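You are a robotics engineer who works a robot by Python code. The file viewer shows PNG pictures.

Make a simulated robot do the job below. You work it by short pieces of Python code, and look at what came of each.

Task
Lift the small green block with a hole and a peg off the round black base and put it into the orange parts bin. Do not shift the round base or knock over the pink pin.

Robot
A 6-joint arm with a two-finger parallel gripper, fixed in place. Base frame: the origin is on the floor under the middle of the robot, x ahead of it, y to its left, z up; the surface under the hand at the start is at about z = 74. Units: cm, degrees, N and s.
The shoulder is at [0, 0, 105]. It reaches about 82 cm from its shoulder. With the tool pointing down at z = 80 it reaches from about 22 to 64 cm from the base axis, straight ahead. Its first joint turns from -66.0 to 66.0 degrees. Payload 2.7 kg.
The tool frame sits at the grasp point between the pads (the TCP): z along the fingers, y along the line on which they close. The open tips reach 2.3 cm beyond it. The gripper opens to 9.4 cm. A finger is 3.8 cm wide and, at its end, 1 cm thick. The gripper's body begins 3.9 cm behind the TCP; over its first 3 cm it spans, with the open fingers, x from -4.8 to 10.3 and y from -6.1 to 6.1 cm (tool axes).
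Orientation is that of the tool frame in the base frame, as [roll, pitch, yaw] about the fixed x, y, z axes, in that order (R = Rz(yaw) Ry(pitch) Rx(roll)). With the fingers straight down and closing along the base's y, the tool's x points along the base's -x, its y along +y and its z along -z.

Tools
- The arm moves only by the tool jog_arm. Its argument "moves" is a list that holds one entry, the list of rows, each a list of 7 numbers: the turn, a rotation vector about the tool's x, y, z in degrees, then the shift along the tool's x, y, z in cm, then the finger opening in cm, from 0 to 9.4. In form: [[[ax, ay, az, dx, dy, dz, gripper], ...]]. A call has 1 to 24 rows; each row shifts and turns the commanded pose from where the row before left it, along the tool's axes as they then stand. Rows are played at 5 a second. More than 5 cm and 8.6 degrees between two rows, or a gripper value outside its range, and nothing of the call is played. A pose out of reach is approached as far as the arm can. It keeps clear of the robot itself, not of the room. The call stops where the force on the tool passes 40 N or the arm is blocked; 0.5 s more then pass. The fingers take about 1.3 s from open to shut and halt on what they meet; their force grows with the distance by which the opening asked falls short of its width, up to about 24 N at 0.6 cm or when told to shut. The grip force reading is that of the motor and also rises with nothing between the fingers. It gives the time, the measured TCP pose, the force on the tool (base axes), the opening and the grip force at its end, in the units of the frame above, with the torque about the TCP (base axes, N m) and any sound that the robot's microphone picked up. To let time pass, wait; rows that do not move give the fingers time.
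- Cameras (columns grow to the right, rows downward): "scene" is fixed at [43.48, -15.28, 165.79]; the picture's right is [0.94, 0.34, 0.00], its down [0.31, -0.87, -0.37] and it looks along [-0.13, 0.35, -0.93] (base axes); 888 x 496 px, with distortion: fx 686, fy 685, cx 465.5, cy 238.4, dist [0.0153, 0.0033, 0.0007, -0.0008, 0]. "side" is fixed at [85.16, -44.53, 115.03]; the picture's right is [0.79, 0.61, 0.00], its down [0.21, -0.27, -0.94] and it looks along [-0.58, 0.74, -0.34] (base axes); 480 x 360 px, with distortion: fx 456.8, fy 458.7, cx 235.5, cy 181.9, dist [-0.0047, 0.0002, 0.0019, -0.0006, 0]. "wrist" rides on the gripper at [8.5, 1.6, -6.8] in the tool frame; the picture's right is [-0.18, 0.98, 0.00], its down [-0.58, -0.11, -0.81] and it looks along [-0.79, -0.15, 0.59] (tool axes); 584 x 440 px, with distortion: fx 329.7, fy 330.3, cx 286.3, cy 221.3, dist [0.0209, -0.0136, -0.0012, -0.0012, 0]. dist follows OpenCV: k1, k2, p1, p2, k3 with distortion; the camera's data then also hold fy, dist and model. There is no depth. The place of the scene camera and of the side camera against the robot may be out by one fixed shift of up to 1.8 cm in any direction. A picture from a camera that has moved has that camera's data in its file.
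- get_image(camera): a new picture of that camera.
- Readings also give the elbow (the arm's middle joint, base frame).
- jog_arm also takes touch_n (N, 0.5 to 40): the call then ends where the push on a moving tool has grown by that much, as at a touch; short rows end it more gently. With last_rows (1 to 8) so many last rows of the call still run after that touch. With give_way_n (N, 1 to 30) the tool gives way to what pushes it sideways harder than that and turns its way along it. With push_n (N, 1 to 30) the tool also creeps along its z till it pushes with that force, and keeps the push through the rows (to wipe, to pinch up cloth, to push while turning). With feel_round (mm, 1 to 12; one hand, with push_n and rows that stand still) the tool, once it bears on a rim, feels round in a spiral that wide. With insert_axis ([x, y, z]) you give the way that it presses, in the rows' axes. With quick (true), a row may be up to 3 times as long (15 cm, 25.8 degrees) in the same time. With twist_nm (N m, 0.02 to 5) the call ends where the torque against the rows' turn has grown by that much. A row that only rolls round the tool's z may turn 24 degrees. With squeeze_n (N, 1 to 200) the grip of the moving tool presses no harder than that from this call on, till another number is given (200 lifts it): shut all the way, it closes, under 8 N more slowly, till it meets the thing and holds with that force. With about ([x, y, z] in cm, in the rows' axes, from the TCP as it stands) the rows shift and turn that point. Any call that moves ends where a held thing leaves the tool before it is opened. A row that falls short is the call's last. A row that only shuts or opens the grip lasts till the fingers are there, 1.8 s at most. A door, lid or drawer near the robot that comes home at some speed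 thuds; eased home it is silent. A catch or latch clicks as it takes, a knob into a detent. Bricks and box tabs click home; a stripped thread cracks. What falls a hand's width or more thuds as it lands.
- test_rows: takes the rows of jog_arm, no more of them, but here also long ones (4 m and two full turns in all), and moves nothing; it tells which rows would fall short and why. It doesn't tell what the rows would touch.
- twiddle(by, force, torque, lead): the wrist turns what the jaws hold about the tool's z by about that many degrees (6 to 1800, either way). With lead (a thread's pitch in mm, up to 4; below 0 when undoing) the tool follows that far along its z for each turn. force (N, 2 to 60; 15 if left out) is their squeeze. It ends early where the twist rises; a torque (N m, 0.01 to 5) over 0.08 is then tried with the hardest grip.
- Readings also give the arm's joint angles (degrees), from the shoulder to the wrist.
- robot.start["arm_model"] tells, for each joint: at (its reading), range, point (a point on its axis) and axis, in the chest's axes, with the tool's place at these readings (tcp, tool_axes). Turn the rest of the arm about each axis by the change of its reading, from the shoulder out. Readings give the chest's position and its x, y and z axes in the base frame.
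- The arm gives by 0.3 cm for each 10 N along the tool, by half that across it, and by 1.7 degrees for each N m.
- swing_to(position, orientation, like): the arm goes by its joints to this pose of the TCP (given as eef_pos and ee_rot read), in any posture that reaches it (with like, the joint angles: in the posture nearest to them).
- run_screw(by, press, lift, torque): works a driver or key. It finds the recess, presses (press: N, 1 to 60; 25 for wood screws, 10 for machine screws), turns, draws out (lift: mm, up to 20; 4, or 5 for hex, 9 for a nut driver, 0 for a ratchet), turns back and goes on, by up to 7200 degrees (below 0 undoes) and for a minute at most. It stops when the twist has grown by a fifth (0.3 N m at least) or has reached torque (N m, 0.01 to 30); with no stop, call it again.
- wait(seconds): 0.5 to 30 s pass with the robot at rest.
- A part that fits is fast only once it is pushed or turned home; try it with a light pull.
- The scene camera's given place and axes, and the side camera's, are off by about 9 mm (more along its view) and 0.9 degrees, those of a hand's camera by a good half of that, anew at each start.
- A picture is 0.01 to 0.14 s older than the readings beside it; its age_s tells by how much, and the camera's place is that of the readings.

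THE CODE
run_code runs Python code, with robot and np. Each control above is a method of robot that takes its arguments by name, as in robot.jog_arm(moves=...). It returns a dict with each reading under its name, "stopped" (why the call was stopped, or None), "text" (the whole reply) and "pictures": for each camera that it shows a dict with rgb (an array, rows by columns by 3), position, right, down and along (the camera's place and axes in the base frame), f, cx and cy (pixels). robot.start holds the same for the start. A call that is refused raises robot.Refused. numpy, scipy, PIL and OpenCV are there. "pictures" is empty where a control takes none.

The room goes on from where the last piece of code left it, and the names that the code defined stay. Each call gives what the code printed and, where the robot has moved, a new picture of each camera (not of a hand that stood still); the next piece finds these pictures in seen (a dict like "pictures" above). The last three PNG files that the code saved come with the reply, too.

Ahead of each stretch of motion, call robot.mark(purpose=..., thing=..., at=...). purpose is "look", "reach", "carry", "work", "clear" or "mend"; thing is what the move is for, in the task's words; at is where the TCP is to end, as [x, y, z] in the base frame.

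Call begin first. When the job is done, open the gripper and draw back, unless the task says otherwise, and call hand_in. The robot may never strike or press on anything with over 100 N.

Request:
begin()

```text
The code runs in /workdir/runs/start0.
t: 0.0
eef_pos: [27.43, 30.93, 105.21]
ee_rot: [-180.0, 0.0, 179.9]
force: [-0.2, 0.0, 0.2]
torque: [0.01, 0.0, 0.01]
finger_gap: 9.38
gripper_force: 0.0
joint angles: [-55.2, 15.8, 0.0, 102.3, 0.0, 61.9, 55.2]
elbow: [6.07, 9.41, 134.9]
chest position: [0.08, 0.01, 104.94]
chest axes: [[1.0, 0.0, 0.0], [0.0, 1.0, 0.0], [0.0, 0.0, 1.0]]
at 0 s; pictures: scene, wrist, side
```

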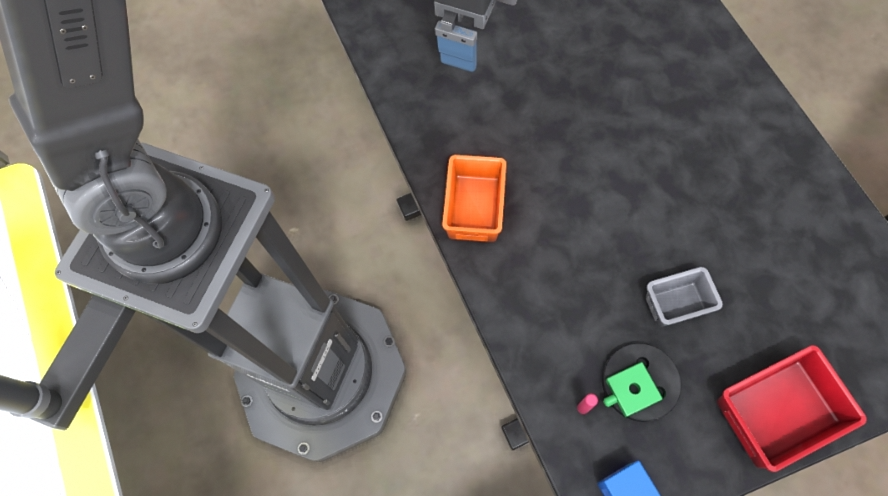

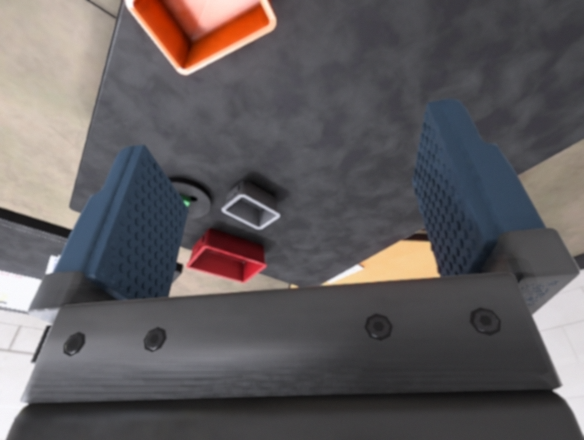

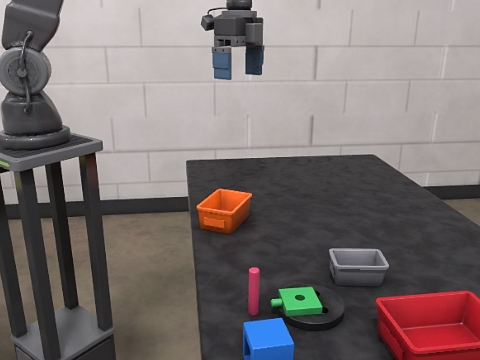

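```python
from PIL import Image
import cv2
print(robot.start.keys())
for k,v in robot.start.items():
    if k!='pictures': print(k,v)
P=robot.start['pictures']
for c,p in P.items():
    print(c,{k:v for k,v in p.items() if k!='rgb'})
def crop(p,box,s,name):
    im=Image.fromarray(p['rgb']).crop(box)
    im=im.resize((im.width*s,im.height*s),Image.BICUBIC); im.save(name)
crop(P['scene'],(560,320,700,440),8,'a.png')
crop(P['side'],(230,250,360,350),8,'b.png')
crop(P['scene'],(420,135,540,260),8,'c.png')
```

```text
dict_keys(['stopped', 'text', 't', 'eef_pos', 'ee_rot', 'force', 'torque', 'finger_gap', 'gripper_force', 'joint angles', 'elbow', 'chest position', 'chest axes', 'pictures', 'arm_model'])
stopped None
text t: 0.0
eef_pos: [27.43, 30.93, 105.21]
ee_rot: [-180.0, 0.0, 179.9]
force: [-0.2, 0.0, 0.2]
torque: [0.01, 0.0, 0.01]
finger_gap: 9.38
gripper_force: 0.0
joint angles: [-55.2, 15.8, 0.0, 102.3, 0.0, 61.9, 55.2]
elbow: [6.07, 9.41, 134.9]
chest position: [0.08, 0.01, 104.94]
chest axes: [[1.0, 0.0, 0.0], [0.0, 1.0, 0.0], [0.0, 0.0, 1.0]]
t 0.0
eef_pos [27.43, 30.93, 105.21]
ee_rot [-180.0, 0.0, 179.9]
force [-0.2, 0.0, 0.2]
torque [0.01, 0.0, 0.01]
finger_gap 9.38
gripper_force 0.0
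joint angles [-55.2, 15.8, 0.0, 102.3, 0.0, 61.9, 55.2]
elbow [6.07, 9.41, 134.9]
chest position [0.08, 0.01, 104.94]
chest axes [[1.0, 0.0, 0.0], [0.0, 1.0, 0.0], [0.0, 0.0, 1.0]]
arm_model {'at': [-55.17, 15.76, 0.0, 102.31, 0.0, 61.93, 55.16], 'range': [[-64.0, 64.0], [-84.0, 118.0], [0.0, 0.0], [2.0, 147.0], [-164.0, 164.0], [-115.0, 115.0], [-172.0, 172.0]], 'point': [[0.0, 0.0, -11.7], [0.0, 0.0, 0.0], [1.49, 2.14, 9.24], [6.52, 9.36, 30.03], [12.43, 17.87, 27.7], [27.39, 30.85, 17.46], [27.39, 30.85, 10.96]], 'axis': [[0.0, 0.0, -1.0], [-0.8208, 0.5712, 0.0], [0.0, 0.0, 0.0], [-0.8208, 0.5712, 0.0], [0.504, 0.7243, -0.4705], [-0.8208, 0.5712, 0.0], [0.0, -0.0001, -1.0]], 'slides': [False, False, False, False, False, False, False], 'tcp': [27.39, 30.85, 0.26], 'tool_axes': [[-1.0, -0.0001, 0.0], [-0.0001, 1.0, -0.0001], [0.0, -0.0001, -1.0]]}
scene {'position': array([ 43.48, -15.28, 165.79]), 'right': array([0.941 , 0.3383, 0.    ]), 'down': array([ 0.3137, -0.8725, -0.3747]), 'along': array([-0.1268,  0.3526, -0.9271]), 'f': 686.0, 'cx': 465.5, 'cy': 238.4, 'fy': 685.0, 'dist': array([ 0.0153,  0.0033,  0.0007, -0.0008,  0.    ]), 'model': 'radial', 'age_s': 0.047}
wrist {'position': array([ 18.91,  32.42, 112.16]), 'right': array([1.843e-01, 9.829e-01, 1.000e-04]), 'down': array([ 0.582 , -0.1092,  0.8058]), 'along': array([ 0.792 , -0.1484, -0.5922]), 'f': 329.7, 'cx': 286.3, 'cy': 221.3, 'fy': 330.3, 'dist': array([ 0.0209, -0.0136, -0.0012, -0.0012,  0.    ]), 'model': 'radial', 'age_s': 0.021}
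side {'position': array([ 85.16, -44.53, 115.03]), 'right': array([0.7907, 0.6122, 0.    ]), 'down': array([ 0.2062, -0.2663, -0.9416]), 'along': array([-0.5765,  0.7445, -0.3368]), 'f': 456.8, 'cx': 235.5, 'cy': 181.9, 'fy': 458.7, 'dist': array([-0.0047,  0.0002,  0.0019, -0.0006,  0.    ]), 'model': 'radial', 'age_s': 0.032}
at 0 s; pictures: a.png, b.png, c.png
```

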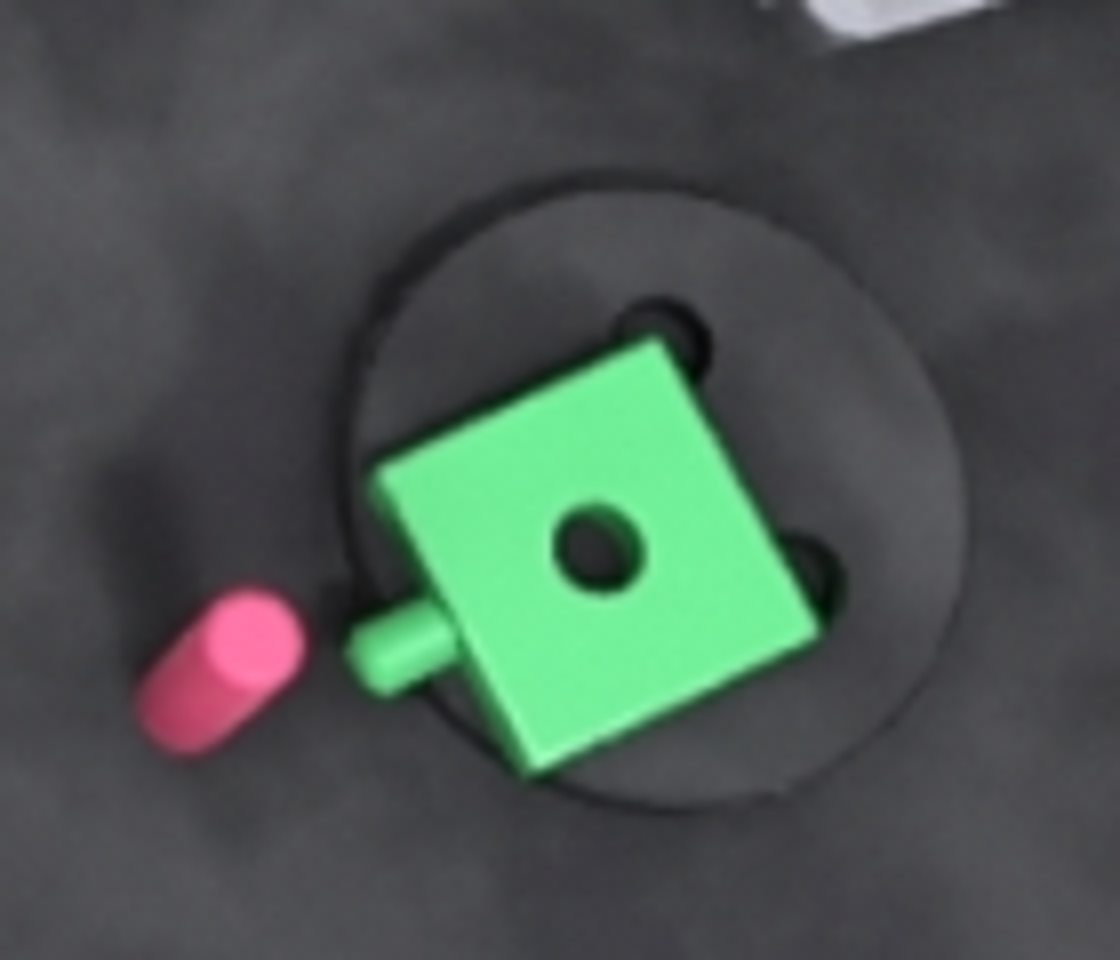

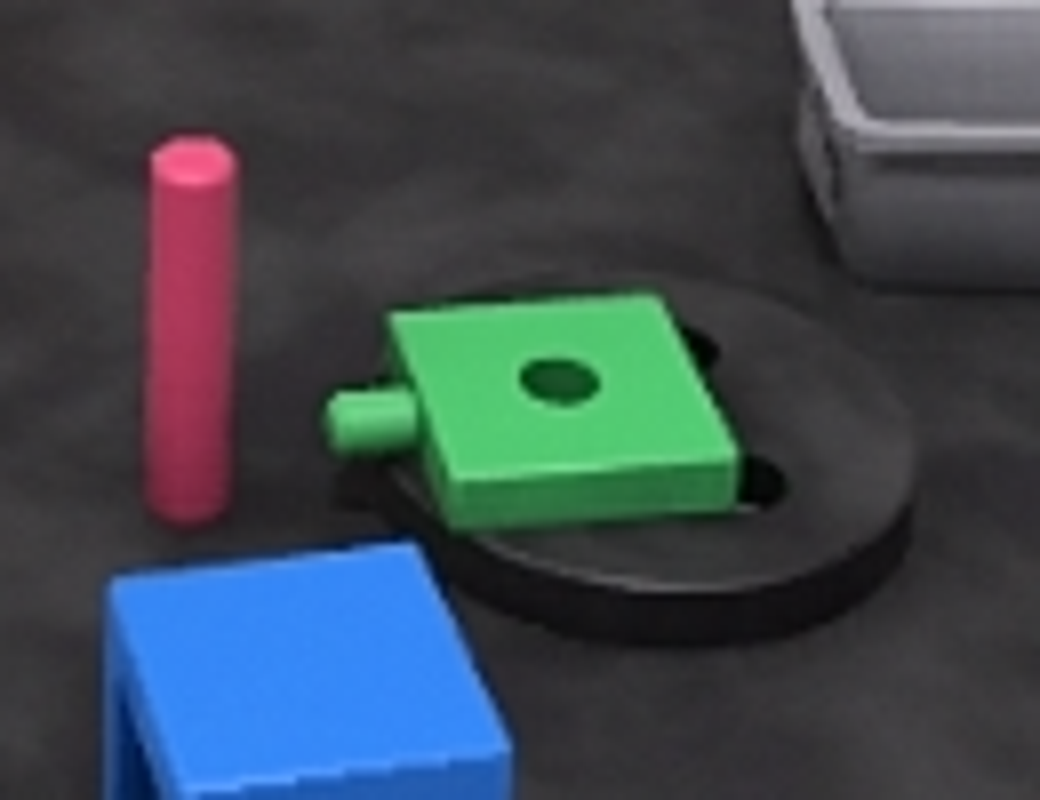

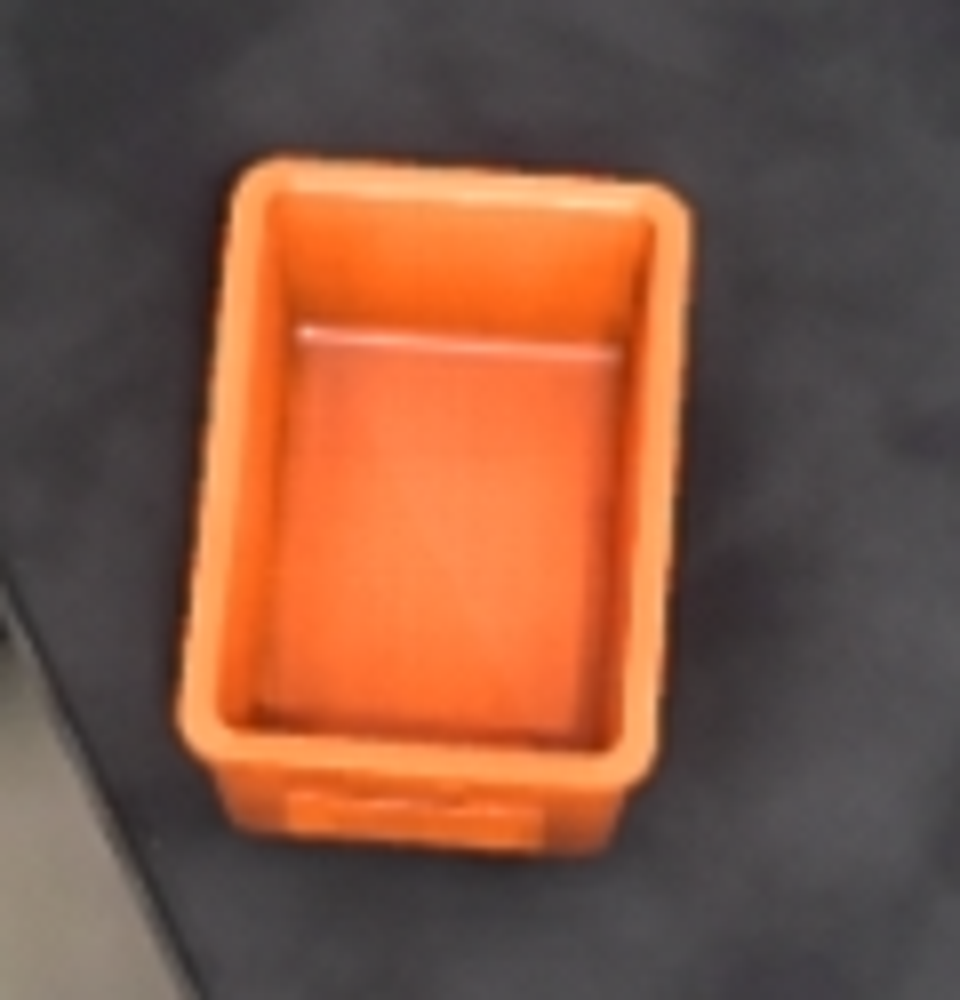

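```python
def ray(p,uv):
    K=np.array([[p['f'],0,p['cx']],[0,p['fy'],p['cy']],[0,0,1]])
    n=cv2.undistortPoints(np.array([[uv]],float),K,np.array(p['dist']))[0,0]
    d=n[0]*p['right']+n[1]*p['down']+p['along']
    return np.array(p['position']),d/np.linalg.norm(d)
def proj(p,X):
    K=np.array([[p['f'],0,p['cx']],[0,p['fy'],p['cy']],[0,0,1]])
    R=np.array([p['right'],p['down'],p['along']])
    Xc=(np.atleast_2d(X)-p['position'])@R.T
    return cv2.projectPoints(Xc,np.zeros(3),np.zeros(3),K,np.array(p['dist']))[0][:,0]
def tri(*rs):
    A=np.zeros((3,3));b=np.zeros(3)
    for o,d in rs:
        M=np.eye(3)-np.outer(d,d);A+=M;b+=M@o
    X=np.linalg.solve(A,b)
    return X,[np.linalg.norm(np.cross(X-o,d)) for o,d in rs]
def onz(p,uv,z):
    o,d=ray(p,uv); return o+d*(z-o[2])/d[2]
def A(u,v): return (560+u/8-.5,320+v/8-.5)
def B(u,v): return (230+u/8-.5,250+v/8-.5)
def C(u,v): return (420+u/8-.5,135+v/8-.5)
pairs={'c1':(A(376,473),B(388,314)),'c2':(A(657,335),B(657,293)),'c3':(A(822,632),B(741,457)),'c4':(A(534,772),B(452,479)),'hole':(A(599,548),B(559,381)),'pintop':(A(256,637),B(194,160)),'pinbot':(A(185,712),B(188,503)),'pegend':(A(365,668),B(335,424))}
T={}
for k,(a,b) in pairs.items():
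    X,e=tri(ray(P['scene'],a),ray(P['side'],b));T[k]=X;print(k,X.round(2),np.round(e,2))
for a,b in ['12','23','34','41']:
    d=T['c'+b]-T['c'+a];print(a,b,np.linalg.norm(d).round(2),np.degrees(np.arctan2(d[1],d[0])).round(1))
crop(P['side'],(185,175,265,245),12,'a.png')
crop(P['side'],(195,0,285,90),10,'b.png')
crop(P['scene'],(420,0,530,85),10,'c.png')
```

```text
c1 [54.64  5.87 77.46] [0.43 0.43]
c2 [58.27  9.54 77.49] [0.46 0.46]
c3 [61.92  5.86 77.47] [0.43 0.43]
c4 [58.24  2.23 77.44] [0.39 0.39]
hole [58.27  5.92 77.48] [0.45 0.45]
pintop [53.03  1.79 82.  ] [0.41 0.41]
pinbot [53.1   1.69 75.02] [0.41 0.41]
pegend [55.38  2.96 76.95] [0.41 0.41]
1 2 5.17 45.3
2 3 5.18 -45.3
3 4 5.17 -135.4
4 1 5.12 134.7
at 0 s; pictures: a.png, b.png, c.png
```

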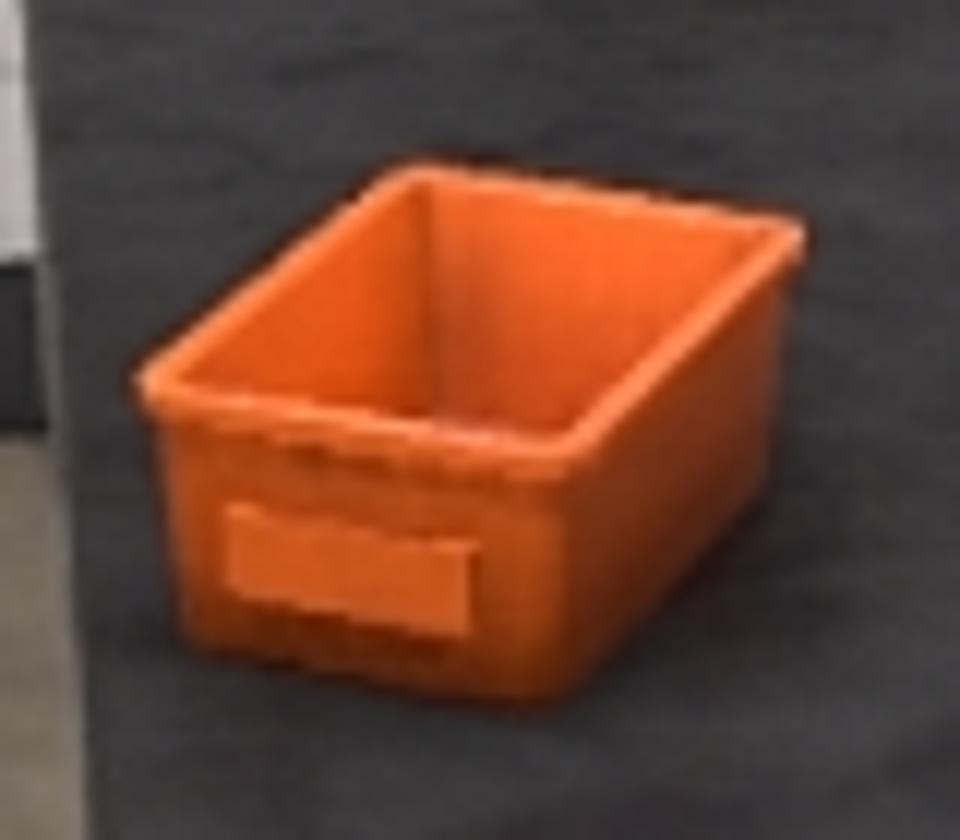

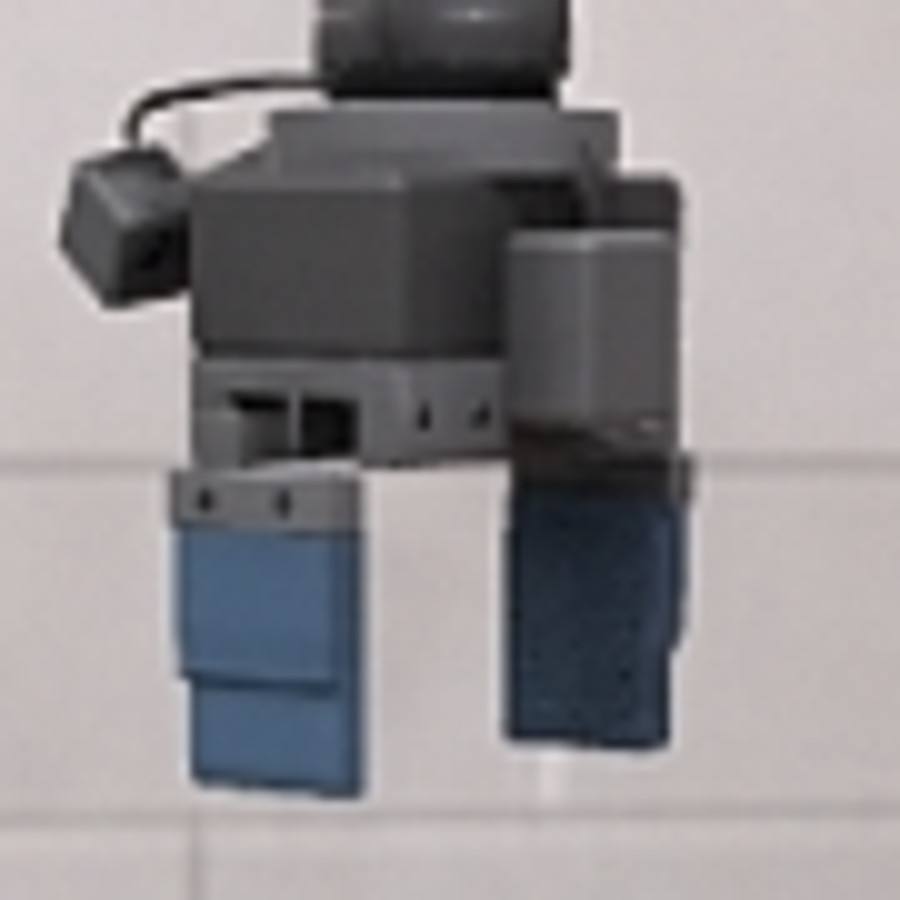

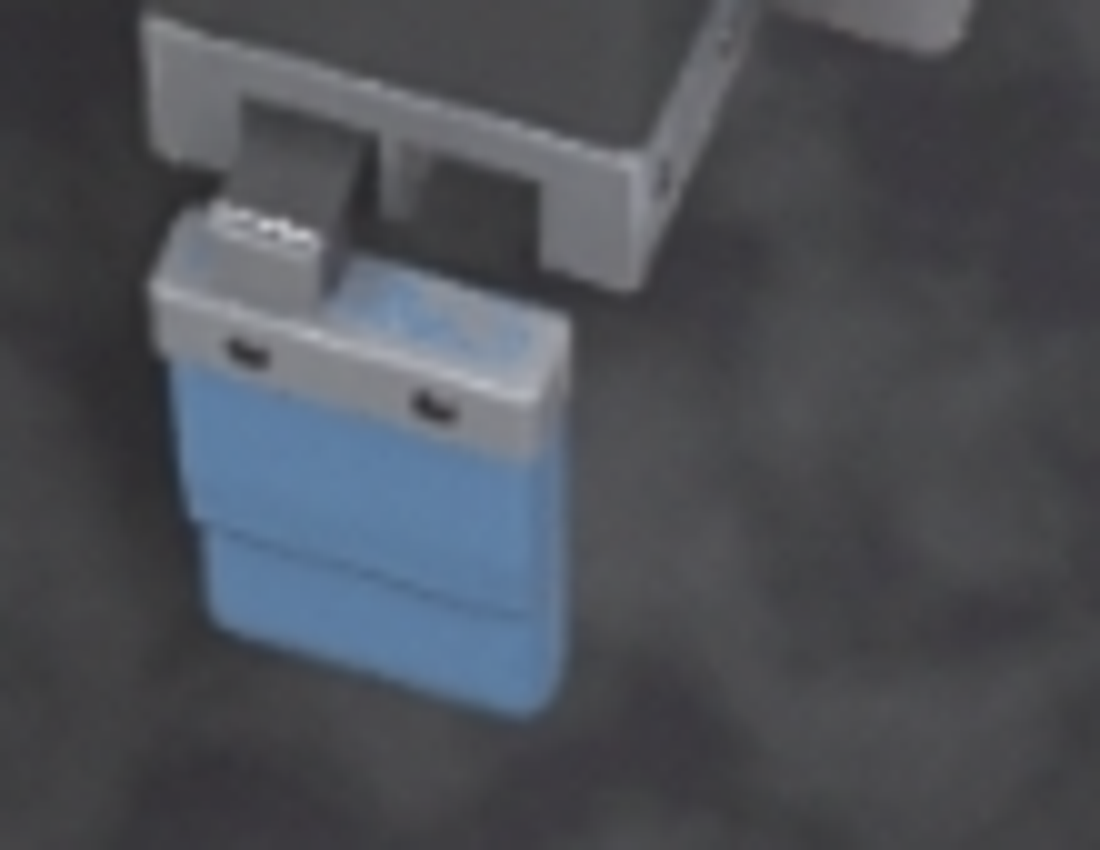

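```python
def Bb(u,v): return (185+u/12-.5,175+v/12-.5)
def Bg(u,v): return (195+u/10-.5,0+v/10-.5)
def Ag(u,v): return (420+u/10-.5,0+v/10-.5)
pairs={'inNL':(C(218,728),Bb(172,381)),'inNR':(C(620,755),Bb(565,438)),'inFR':(C(655,212),Bb(768,230)),'inFL':(C(272,190),Bb(420,182)),
'botNL':(C(232,828),Bb(190,640)),'botNR':(C(610,852),Bb(560,700)),
'tipR':(Ag(535,718),Bg(348,797)),'tipL':(Ag(212,622),Bg(192,783)),'s1':(Ag(248,352),Bg(206,498)),'s2':(Ag(435,406),Bg(282,503))}
for k,(a,b) in pairs.items():
    X,e=tri(ray(P['scene'],a),ray(P['side'],b));T[k]=X;print(k,X.round(2),np.round(e,2))
ks=['inNL','inNR','inFR','inFL']
for i in range(4):
    d=T[ks[(i+1)%4]]-T[ks[i]];print(np.linalg.norm(d).round(2),np.degrees(np.arctan2(d[1],d[0])).round(1))
print(np.mean([T[k] for k in ks],0))
for uv in [(298,332),(622,352),(585,750),(262,725)]:
    print(onz(P['scene'],C(*uv),75.2).round(2))
for x in (-1.9,1.9):
  for y in (-5.7,-4.7,4.7,5.7):
    X=np.array([27.43+x,30.93+y,105.21-2.3])
    print(X,(proj(P['scene'],X)[0]+.5-[420,0])*10,(proj(P['side'],X)[0]+.5-[195,0])*10)
crop(P['wrist'],(100,0,320,120),5,'a.png')
crop(P['wrist'],(140,150,300,300),6,'b.png')
```

```text
inNL [28.33 17.85 79.94] [0.57 0.57]
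inNR [34.98 19.76 80.01] [0.46 0.46]
inFR [32.04 29.69 79.93] [0.68 0.68]
inFL [25.53 27.84 79.87] [0.68 0.68]
botNL [28.43 17.98 75.21] [0.55 0.55]
botNR [34.92 19.8  75.34] [0.53 0.53]
tipR [ 28.97  26.58 103.92] [0.33 0.33]
tipL [ 25.2   26.47 103.94] [0.43 0.43]
s1 [ 26.04  25.95 109.46] [0.37 0.37]
s2 [ 28.01  25.93 109.46] [0.41 0.41]
6.92 16.0
10.36 106.5
6.77 -164.1
10.38 -74.3
[30.2197525  23.78224707 79.93934953]
[26.5  28.12 75.2 ]
[32.27 29.75 75.2 ]
[34.22 21.97 75.2 ]
[28.6  20.47 75.2 ]
[ 25.53  25.23 102.91] [167.50346714 794.68977508] [185.59853664 837.8928379 ]
[ 25.53  26.23 102.91] [199.71106051 722.58832161] [218.08702928 832.57303803]
[ 25.53  35.63 102.91] [488.40925866  75.76725379] [499.33716904 786.57681654]
[ 25.53  36.63 102.91] [517.70946262  10.06678321] [526.90932748 782.07309608]
[ 29.33  25.23 102.91] [495.66919607 894.45565809] [335.49330933 854.07557667]
[ 29.33  26.23 102.91] [526.54619072 821.43483504] [367.5240076  848.49525556]
[ 29.33  35.63 102.91] [803.30102956 166.56422033] [644.25976477 800.33727187]
[ 29.33  36.63 102.91] [831.38765962 100.06594534] [671.33629353 795.63060547]
at 0 s; pictures: a.png, b.png
```

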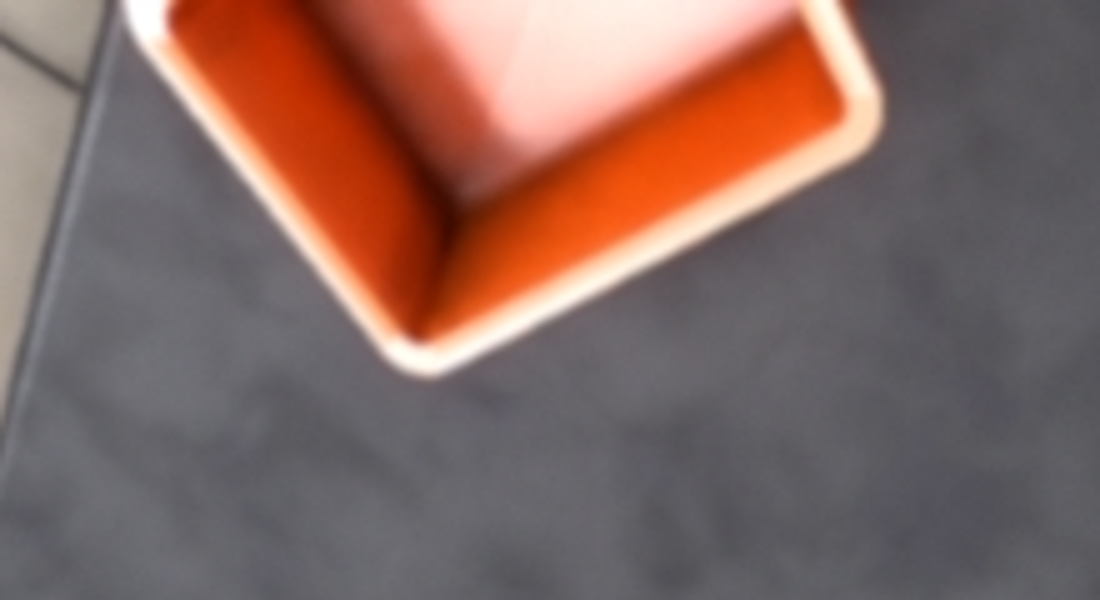

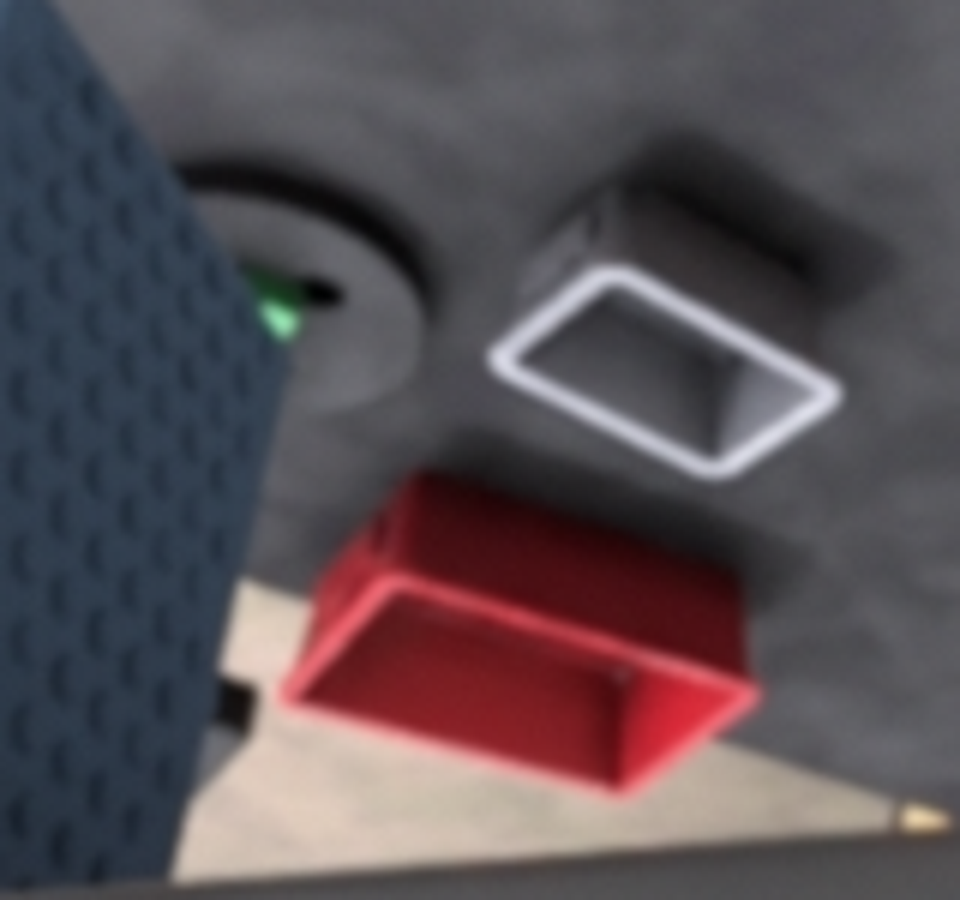

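```python
def avg(cam,n=8):
    ps=[robot.get_image(camera=cam)['pictures'][cam] for _ in range(n)]
    p=dict(ps[0]); p['rgb']=np.mean([q['rgb'].astype(float) for q in ps],0).round().astype(np.uint8); return p
S0={c:avg(c) for c in ['scene','side','wrist']}
def Wc(u,v): return (100+u/5-.5,v/5-.5)
w=S0['wrist']
for z in (78.5,79,79.5):
    print(z,[onz(w,Wc(*uv),z).round(2) for uv in [(415,342),(845,115),(167,20)]])
for z in (74,74.3,74.6):
    print(z,onz(w,Wc(458,205),z).round(2))
def topview(p,z,x0,y0,ang,half,s=50):
    n=int(2*half*s)
    a=np.radians(ang); ex=np.array([np.cos(a),np.sin(a),0]); ey=np.array([-np.sin(a),np.cos(a),0])
    u,v=np.meshgrid((np.arange(n)+.5)/s-half,half-(np.arange(n)+.5)/s)
    X=np.array([x0,y0,z])+u.reshape(-1,1)*ex+v.reshape(-1,1)*ey
    uv=proj(p,X).reshape(n,n,2).astype(np.float32)
    im=cv2.remap(p['rgb'],uv[...,0],uv[...,1],cv2.INTER_CUBIC)
    for k in range(-int(half),int(half)+1):
        c=int((k+half)*s)
        for j in range(-int(half),int(half)+1):
            cv2.circle(im,(c,int((j+half)*s)),4 if (k==0 and j==0) else 1,(0,255,255),-1)
    return im
Image.fromarray(np.hstack([topview(S0['scene'],79.94,30.22,23.78,16,7),topview(S0['scene'],75.3,30.22,23.78,16,7)])).save('a.png')
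Image.fromarray(np.hstack([topview(w,78.95,30.57,22.5,16,7),topview(w,74.3,30.57,22.5,16,7)])).save('b.png')
Image.fromarray(np.hstack([topview(S0['scene'],77.47,58.27,5.9,45,8),topview(S0['scene'],76.85,58.27,5.9,45,8)])).save('c.png')
```

```text
78.5 [array([35.2 , 18.27, 78.5 ]), array([32.54, 28.17, 78.5 ]), array([28.79, 16.48, 78.5 ])]
79 [array([34.96, 18.48, 79.  ]), array([32.34, 28.24, 79.  ]), array([28.64, 16.72, 79.  ])]
79.5 [array([34.71, 18.69, 79.5 ]), array([32.14, 28.3 , 79.5 ]), array([28.49, 16.96, 79.5 ])]
74 [34.61 18.69 74.  ]
74.3 [34.48 18.8  74.3 ]
74.6 [34.36 18.91 74.6 ]
at 0 s; pictures: a.png, b.png, c.png
```

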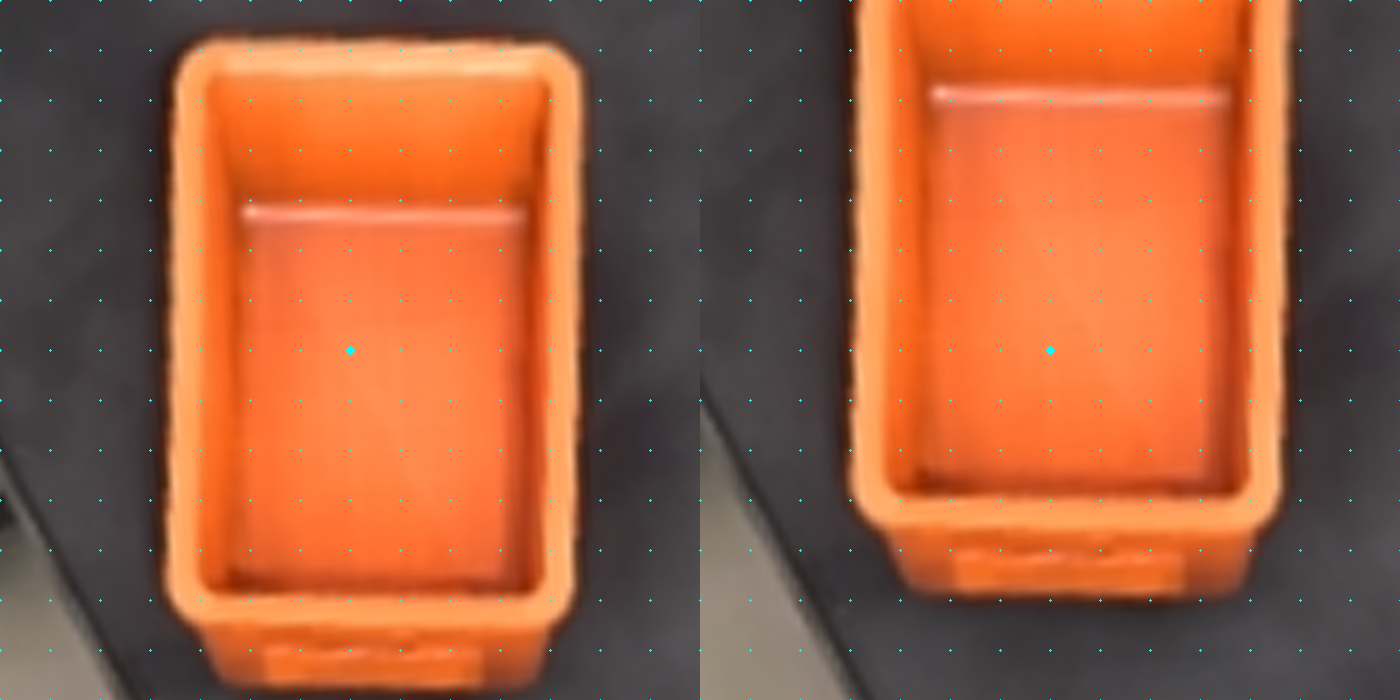

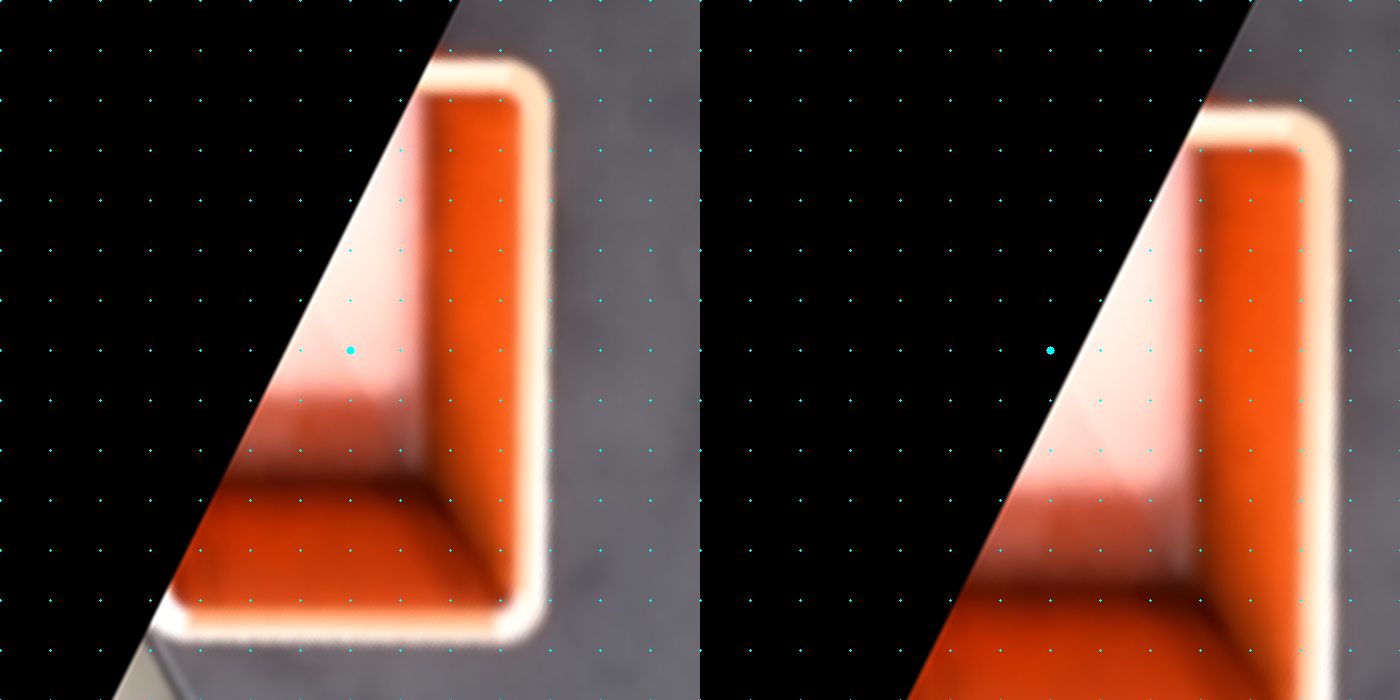

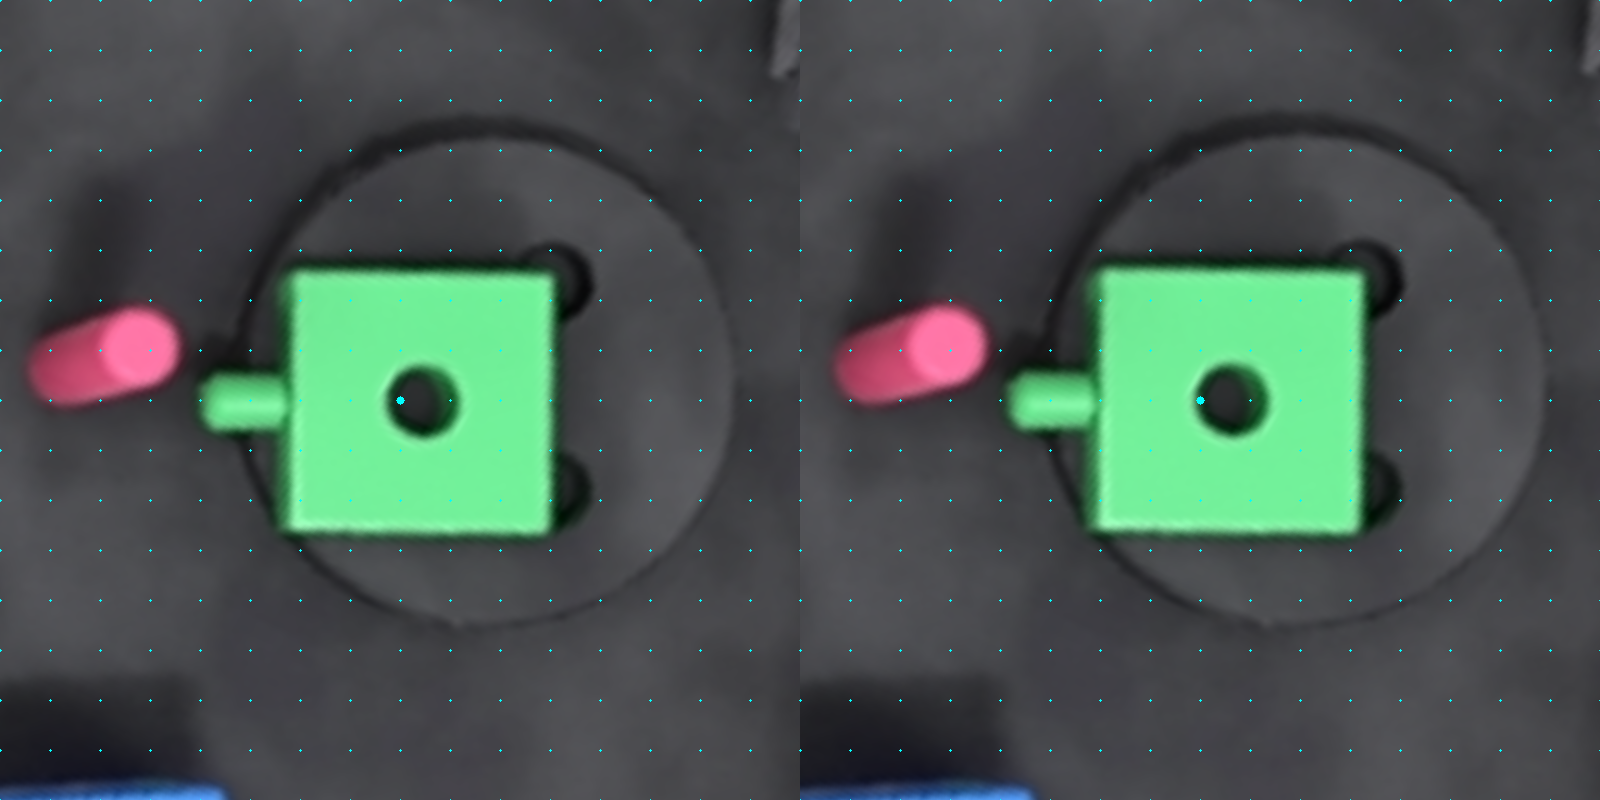

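```python
from scipy.spatial.transform import Rotation as Rot
print(onz(w,(140+288/6-.5,150+337/6-.5),76.45))
X,e=tri(ray(P['scene'],(638,461)),ray(P['side'],B(415,543)));print('blue corner',X,e)
X,e=tri(ray(P['scene'],(598,483)),ray(P['side'],B(108,580)));print('blue corner',X,e)
def Rdown(xdeg):
    a=np.radians(xdeg); x=np.array([np.cos(a),np.sin(a),0]); z=np.array([0,0,-1.]); return np.column_stack([x,np.cross(z,x),z])
def Rof(r): return Rot.from_euler('xyz',r['ee_rot'],degrees=True).as_matrix()
def rows_for(p0,R0,poses):
    rows=[];p=np.array(p0,float);R=R0
    for q,Q,g in poses:
        rows.append([*Rot.from_matrix(R.T@Q).as_rotvec(degrees=True),*(R.T@(np.array(q)-p)),g]); p=np.array(q,float);R=Q
    return [[float(round(v,4)) for v in r] for r in rows]
def bez(ctrl,n):
    from math import comb
    ctrl=np.array(ctrl,float);m=len(ctrl)-1
    t=np.linspace(0,1,400)
    c=sum(comb(m,i)*((1-t)**(m-i)*t**i)[:,None]*ctrl[i] for i in range(m+1))
    L=np.r_[0,np.cumsum(np.linalg.norm(np.diff(c,axis=0),axis=1))]
    u=np.arange(1,n+1)/n; s=(1-np.cos(np.pi*u))/2
    return [np.array([np.interp(k*L[-1],L,c[:,j]) for j in range(3)]) for k in s],s
p0=np.array(robot.start['eef_pos']);R0=Rof(robot.start)
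hover=np.array([58.6,4.6,84.6])
pts,s=bez([p0,[45,17,100],[58.6,4.6,95],hover],18)
poses=[(q,Rdown(179.9+(224.7-179.9)*k),9.4+(7.2-9.4)*k) for q,k in zip(pts,s)]
rows=rows_for(p0,R0,poses)
print(np.round(pts,1)); print(max(np.linalg.norm(r[3:6]) for r in rows))
print(robot.test_rows(moves=[rows])['text'])
```

```text
[59.11619422  7.66140583 76.45      ]
blue corner [60.4920583  -2.8261882  80.03746491] [np.float64(0.3083358270991044), np.float64(0.3083358270991142)]
blue corner [56.95133149 -6.59085262 79.86751099] [np.float64(0.0030536570601522295), np.float64(0.0030536570601283263)]
[[ 27.7  30.7 105.1]
 [ 28.5  30.  104.9]
 [ 29.9  29.  104.5]
 [ 31.7  27.5 103.9]
 [ 34.   25.7 103.2]
 [ 36.5  23.6 102.4]
 [ 39.4  21.2 101.4]
 [ 42.4  18.7 100.3]
 [ 45.4  16.2  99. ]
 [ 48.4  13.6  97.5]
 [ 51.2  11.2  95.9]
 [ 53.7   9.   94.1]
 [ 55.8   7.1  92. ]
 [ 57.3   5.8  89.8]
 [ 58.1   5.   87.7]
 [ 58.5   4.7  86. ]
 [ 58.6   4.6  85. ]
 [ 58.6   4.6  84.6]]
4.183982556129984
every row is in reach
at 0 s; pictures: scene, wrist, side
```

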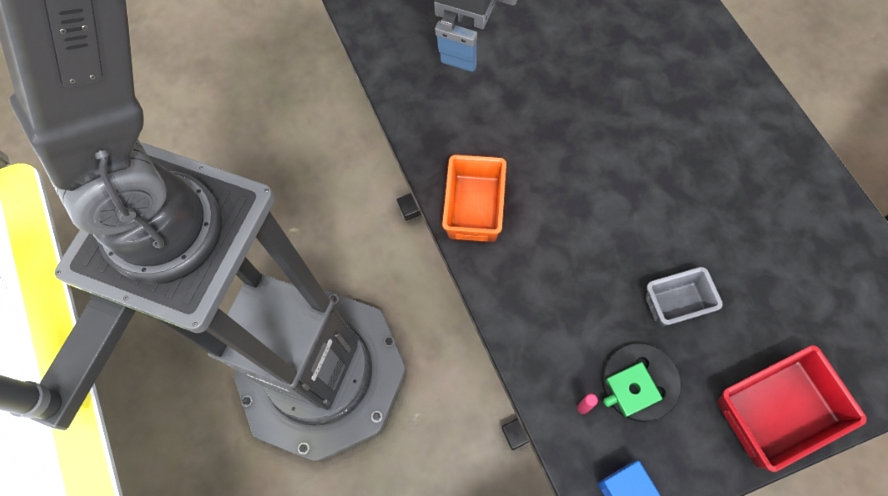

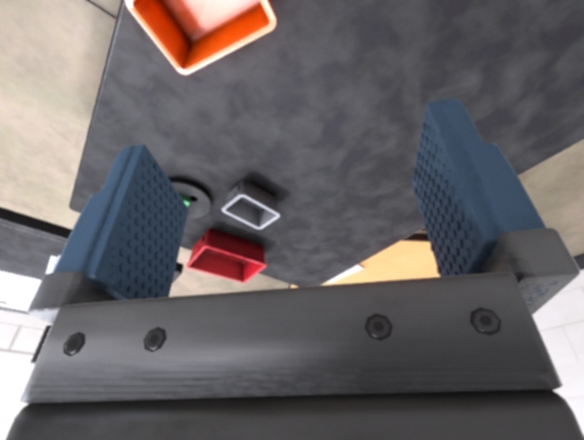

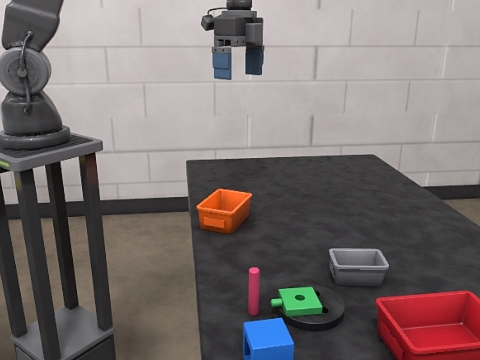

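```python
hover=np.array([58.7,4.5,85.0])
pts,s=bez([p0,[45,17,100],[58.7,4.5,95],hover],18)
poses=[(q,Rdown(179.9+(224.7-179.9)*k),9.4+(7.2-9.4)*k) for q,k in zip(pts,s)]
rows=rows_for(p0,R0,poses)
robot.mark(purpose="reach",thing="small green block",at=[58.7,4.5,85.0])
r=robot.jog_arm(moves=[rows]);print(r['text'])
S1={c:avg(c,4) for c in ['scene','side','wrist']}
crop(S1['wrist'],(0,0,584,440),2,'a.png')
crop(S1['side'],(220,190,380,350),6,'b.png')
```

```text
t: 4.2
eef_pos: [58.63, 4.22, 85.17]
ee_rot: [-179.9, -0.1, -135.2]
force: [1.0, -0.2, -0.4]
torque: [-0.03, 0.01, 0.01]
finger_gap: 7.3
gripper_force: 0.2
joint angles: [-8.9, 63.7, 0.0, 57.8, -0.1, 58.6, -35.8]
elbow: [29.96, 4.75, 116.65]
joints allow a turn about the tool's z of: [200.0, -130.0]
chest position: [0.08, 0.01, 104.94]
chest axes: [[1.0, 0.0, 0.0], [0.0, 1.0, 0.0], [0.0, 0.0, 1.0]]
at 4 s; pictures: scene, wrist, side, a.png, b.png
```

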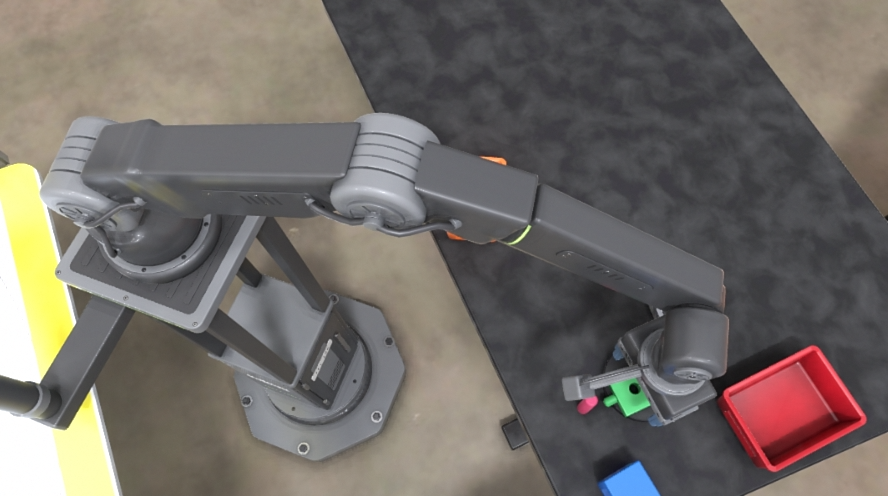

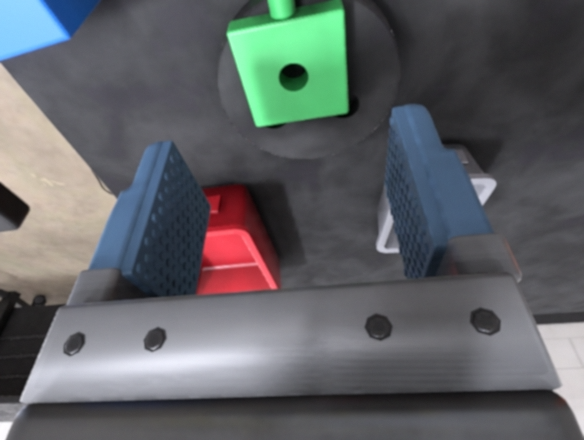

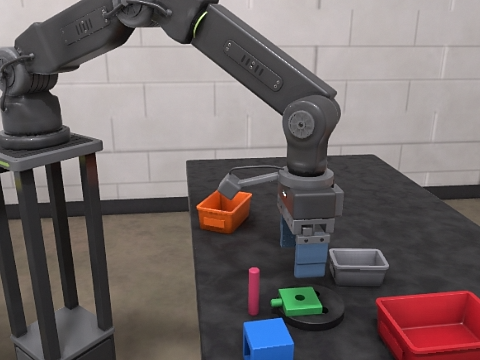

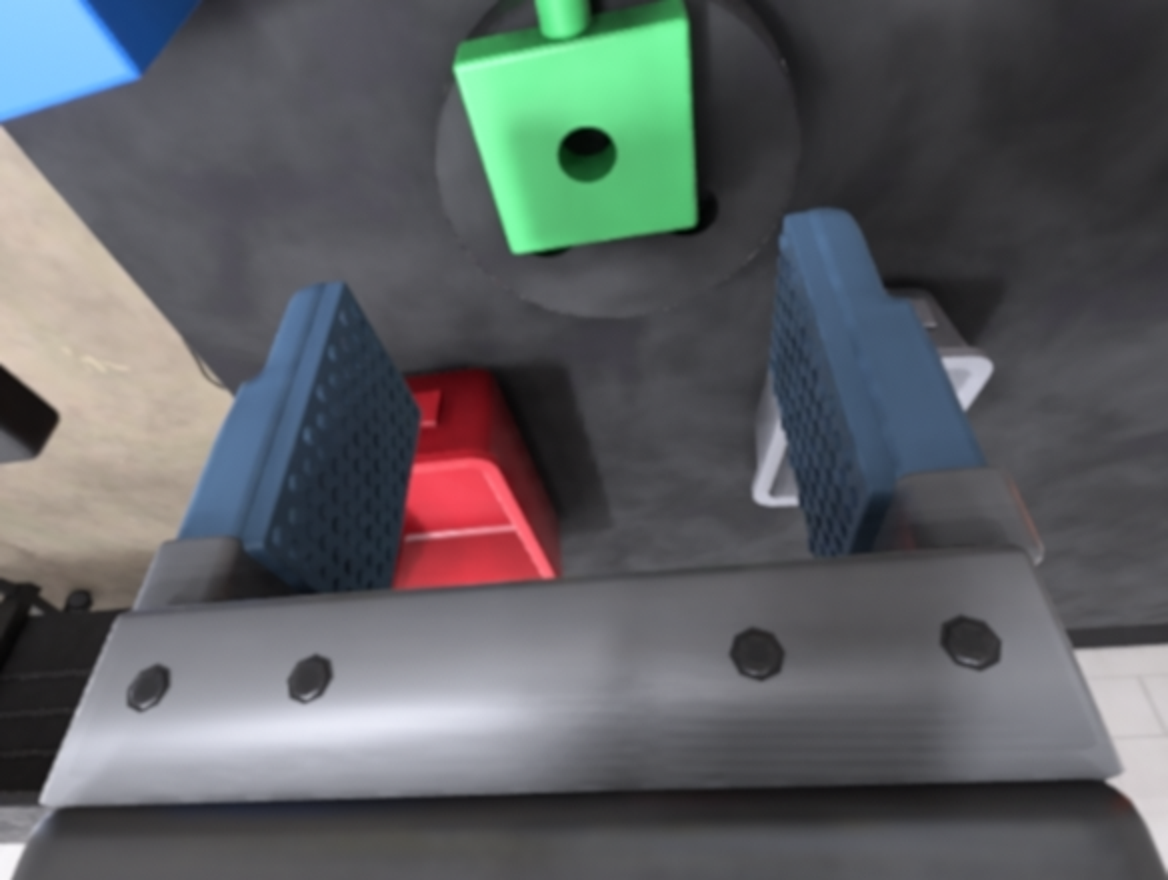

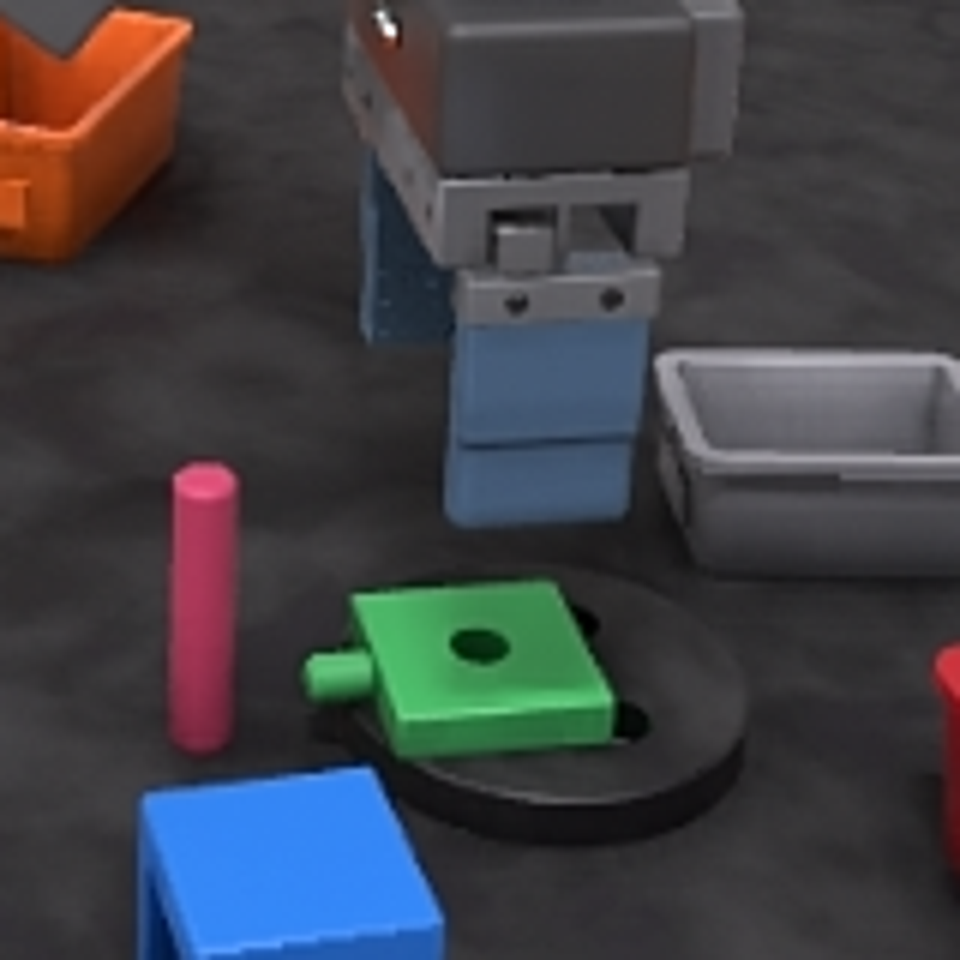

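```python
w1=S1['wrist']
def W2(u,v): return (u/2-.5,v/2-.5)
cw={'c1':W2(688,12),'c2':W2(697,226),'c3':W2(513,254),'c4':W2(455,67),'hole':W2(588,154)}
for z in (76.0,76.45,76.9):
    Q={k:onz(w1,v,z) for k,v in cw.items()}
    print(z,np.mean([Q['c%d'%i] for i in range(1,5)],0).round(2),Q['hole'].round(2),[(np.linalg.norm(Q['c'+b]-Q['c'+a]).round(2),np.degrees(np.arctan2(*(Q['c'+b]-Q['c'+a])[1::-1])).round(1)) for a,b in ['12','23','34','41']])
p1=np.array(r['eef_pos']);R1=Rof(r)
def overlay(p,box,s,pos,R,g,name):
    im=np.array(Image.fromarray(p['rgb']).crop(box).resize(((box[2]-box[0])*s,(box[3]-box[1])*s),Image.BICUBIC))
    def L(a,b,c=(255,255,0)):
        uv=(proj(p,np.array([pos+R@np.array(a),pos+R@np.array(b)]))+.5-box[:2])*s
        cv2.line(im,tuple(uv[0].round().astype(int)),tuple(uv[1].round().astype(int)),c,1,cv2.LINE_AA)
    for sg in (-1,1):
        yi=sg*g/2;yo=sg*(g/2+1)
        for y in (yi,yo):
            L((1.9,y,2.3),(-1.9,y,2.3))
            for x in (1.9,-1.9): L((x,y,2.3),(x,y,-2.3 if y==yi else .8))
        for x in (1.9,-1.9): L((x,yi,2.3),(x,yo,2.3))
    Image.fromarray(im).save(name)
overlay(w1,(80,0,520,320),3,p1,R1,7.3,'a.png')
overlay(S1['side'],(260,200,350,330),9,p1,R1,7.3,'b.png')
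overlay(S1['scene'],(580,310,720,440),8,p1,R1,7.3,'c.png')
```

```text
76.0 [58.95  4.86 76.  ] [58.97  4.88 76.  ] [(np.float64(5.46), np.float64(44.8)), (np.float64(5.37), np.float64(-45.5)), (np.float64(5.28), np.float64(-135.5)), (np.float64(5.34), np.float64(136.5))]
76.45 [58.74  4.71 76.45] [58.76  4.72 76.45] [(np.float64(5.31), np.float64(44.8)), (np.float64(5.22), np.float64(-45.5)), (np.float64(5.13), np.float64(-135.5)), (np.float64(5.19), np.float64(136.5))]
76.9 [58.53  4.55 76.9 ] [58.55  4.57 76.9 ] [(np.float64(5.16), np.float64(44.8)), (np.float64(5.07), np.float64(-45.5)), (np.float64(4.99), np.float64(-135.5)), (np.float64(5.04), np.float64(136.5))]
at 4 s; pictures: a.png, b.png, c.png
```

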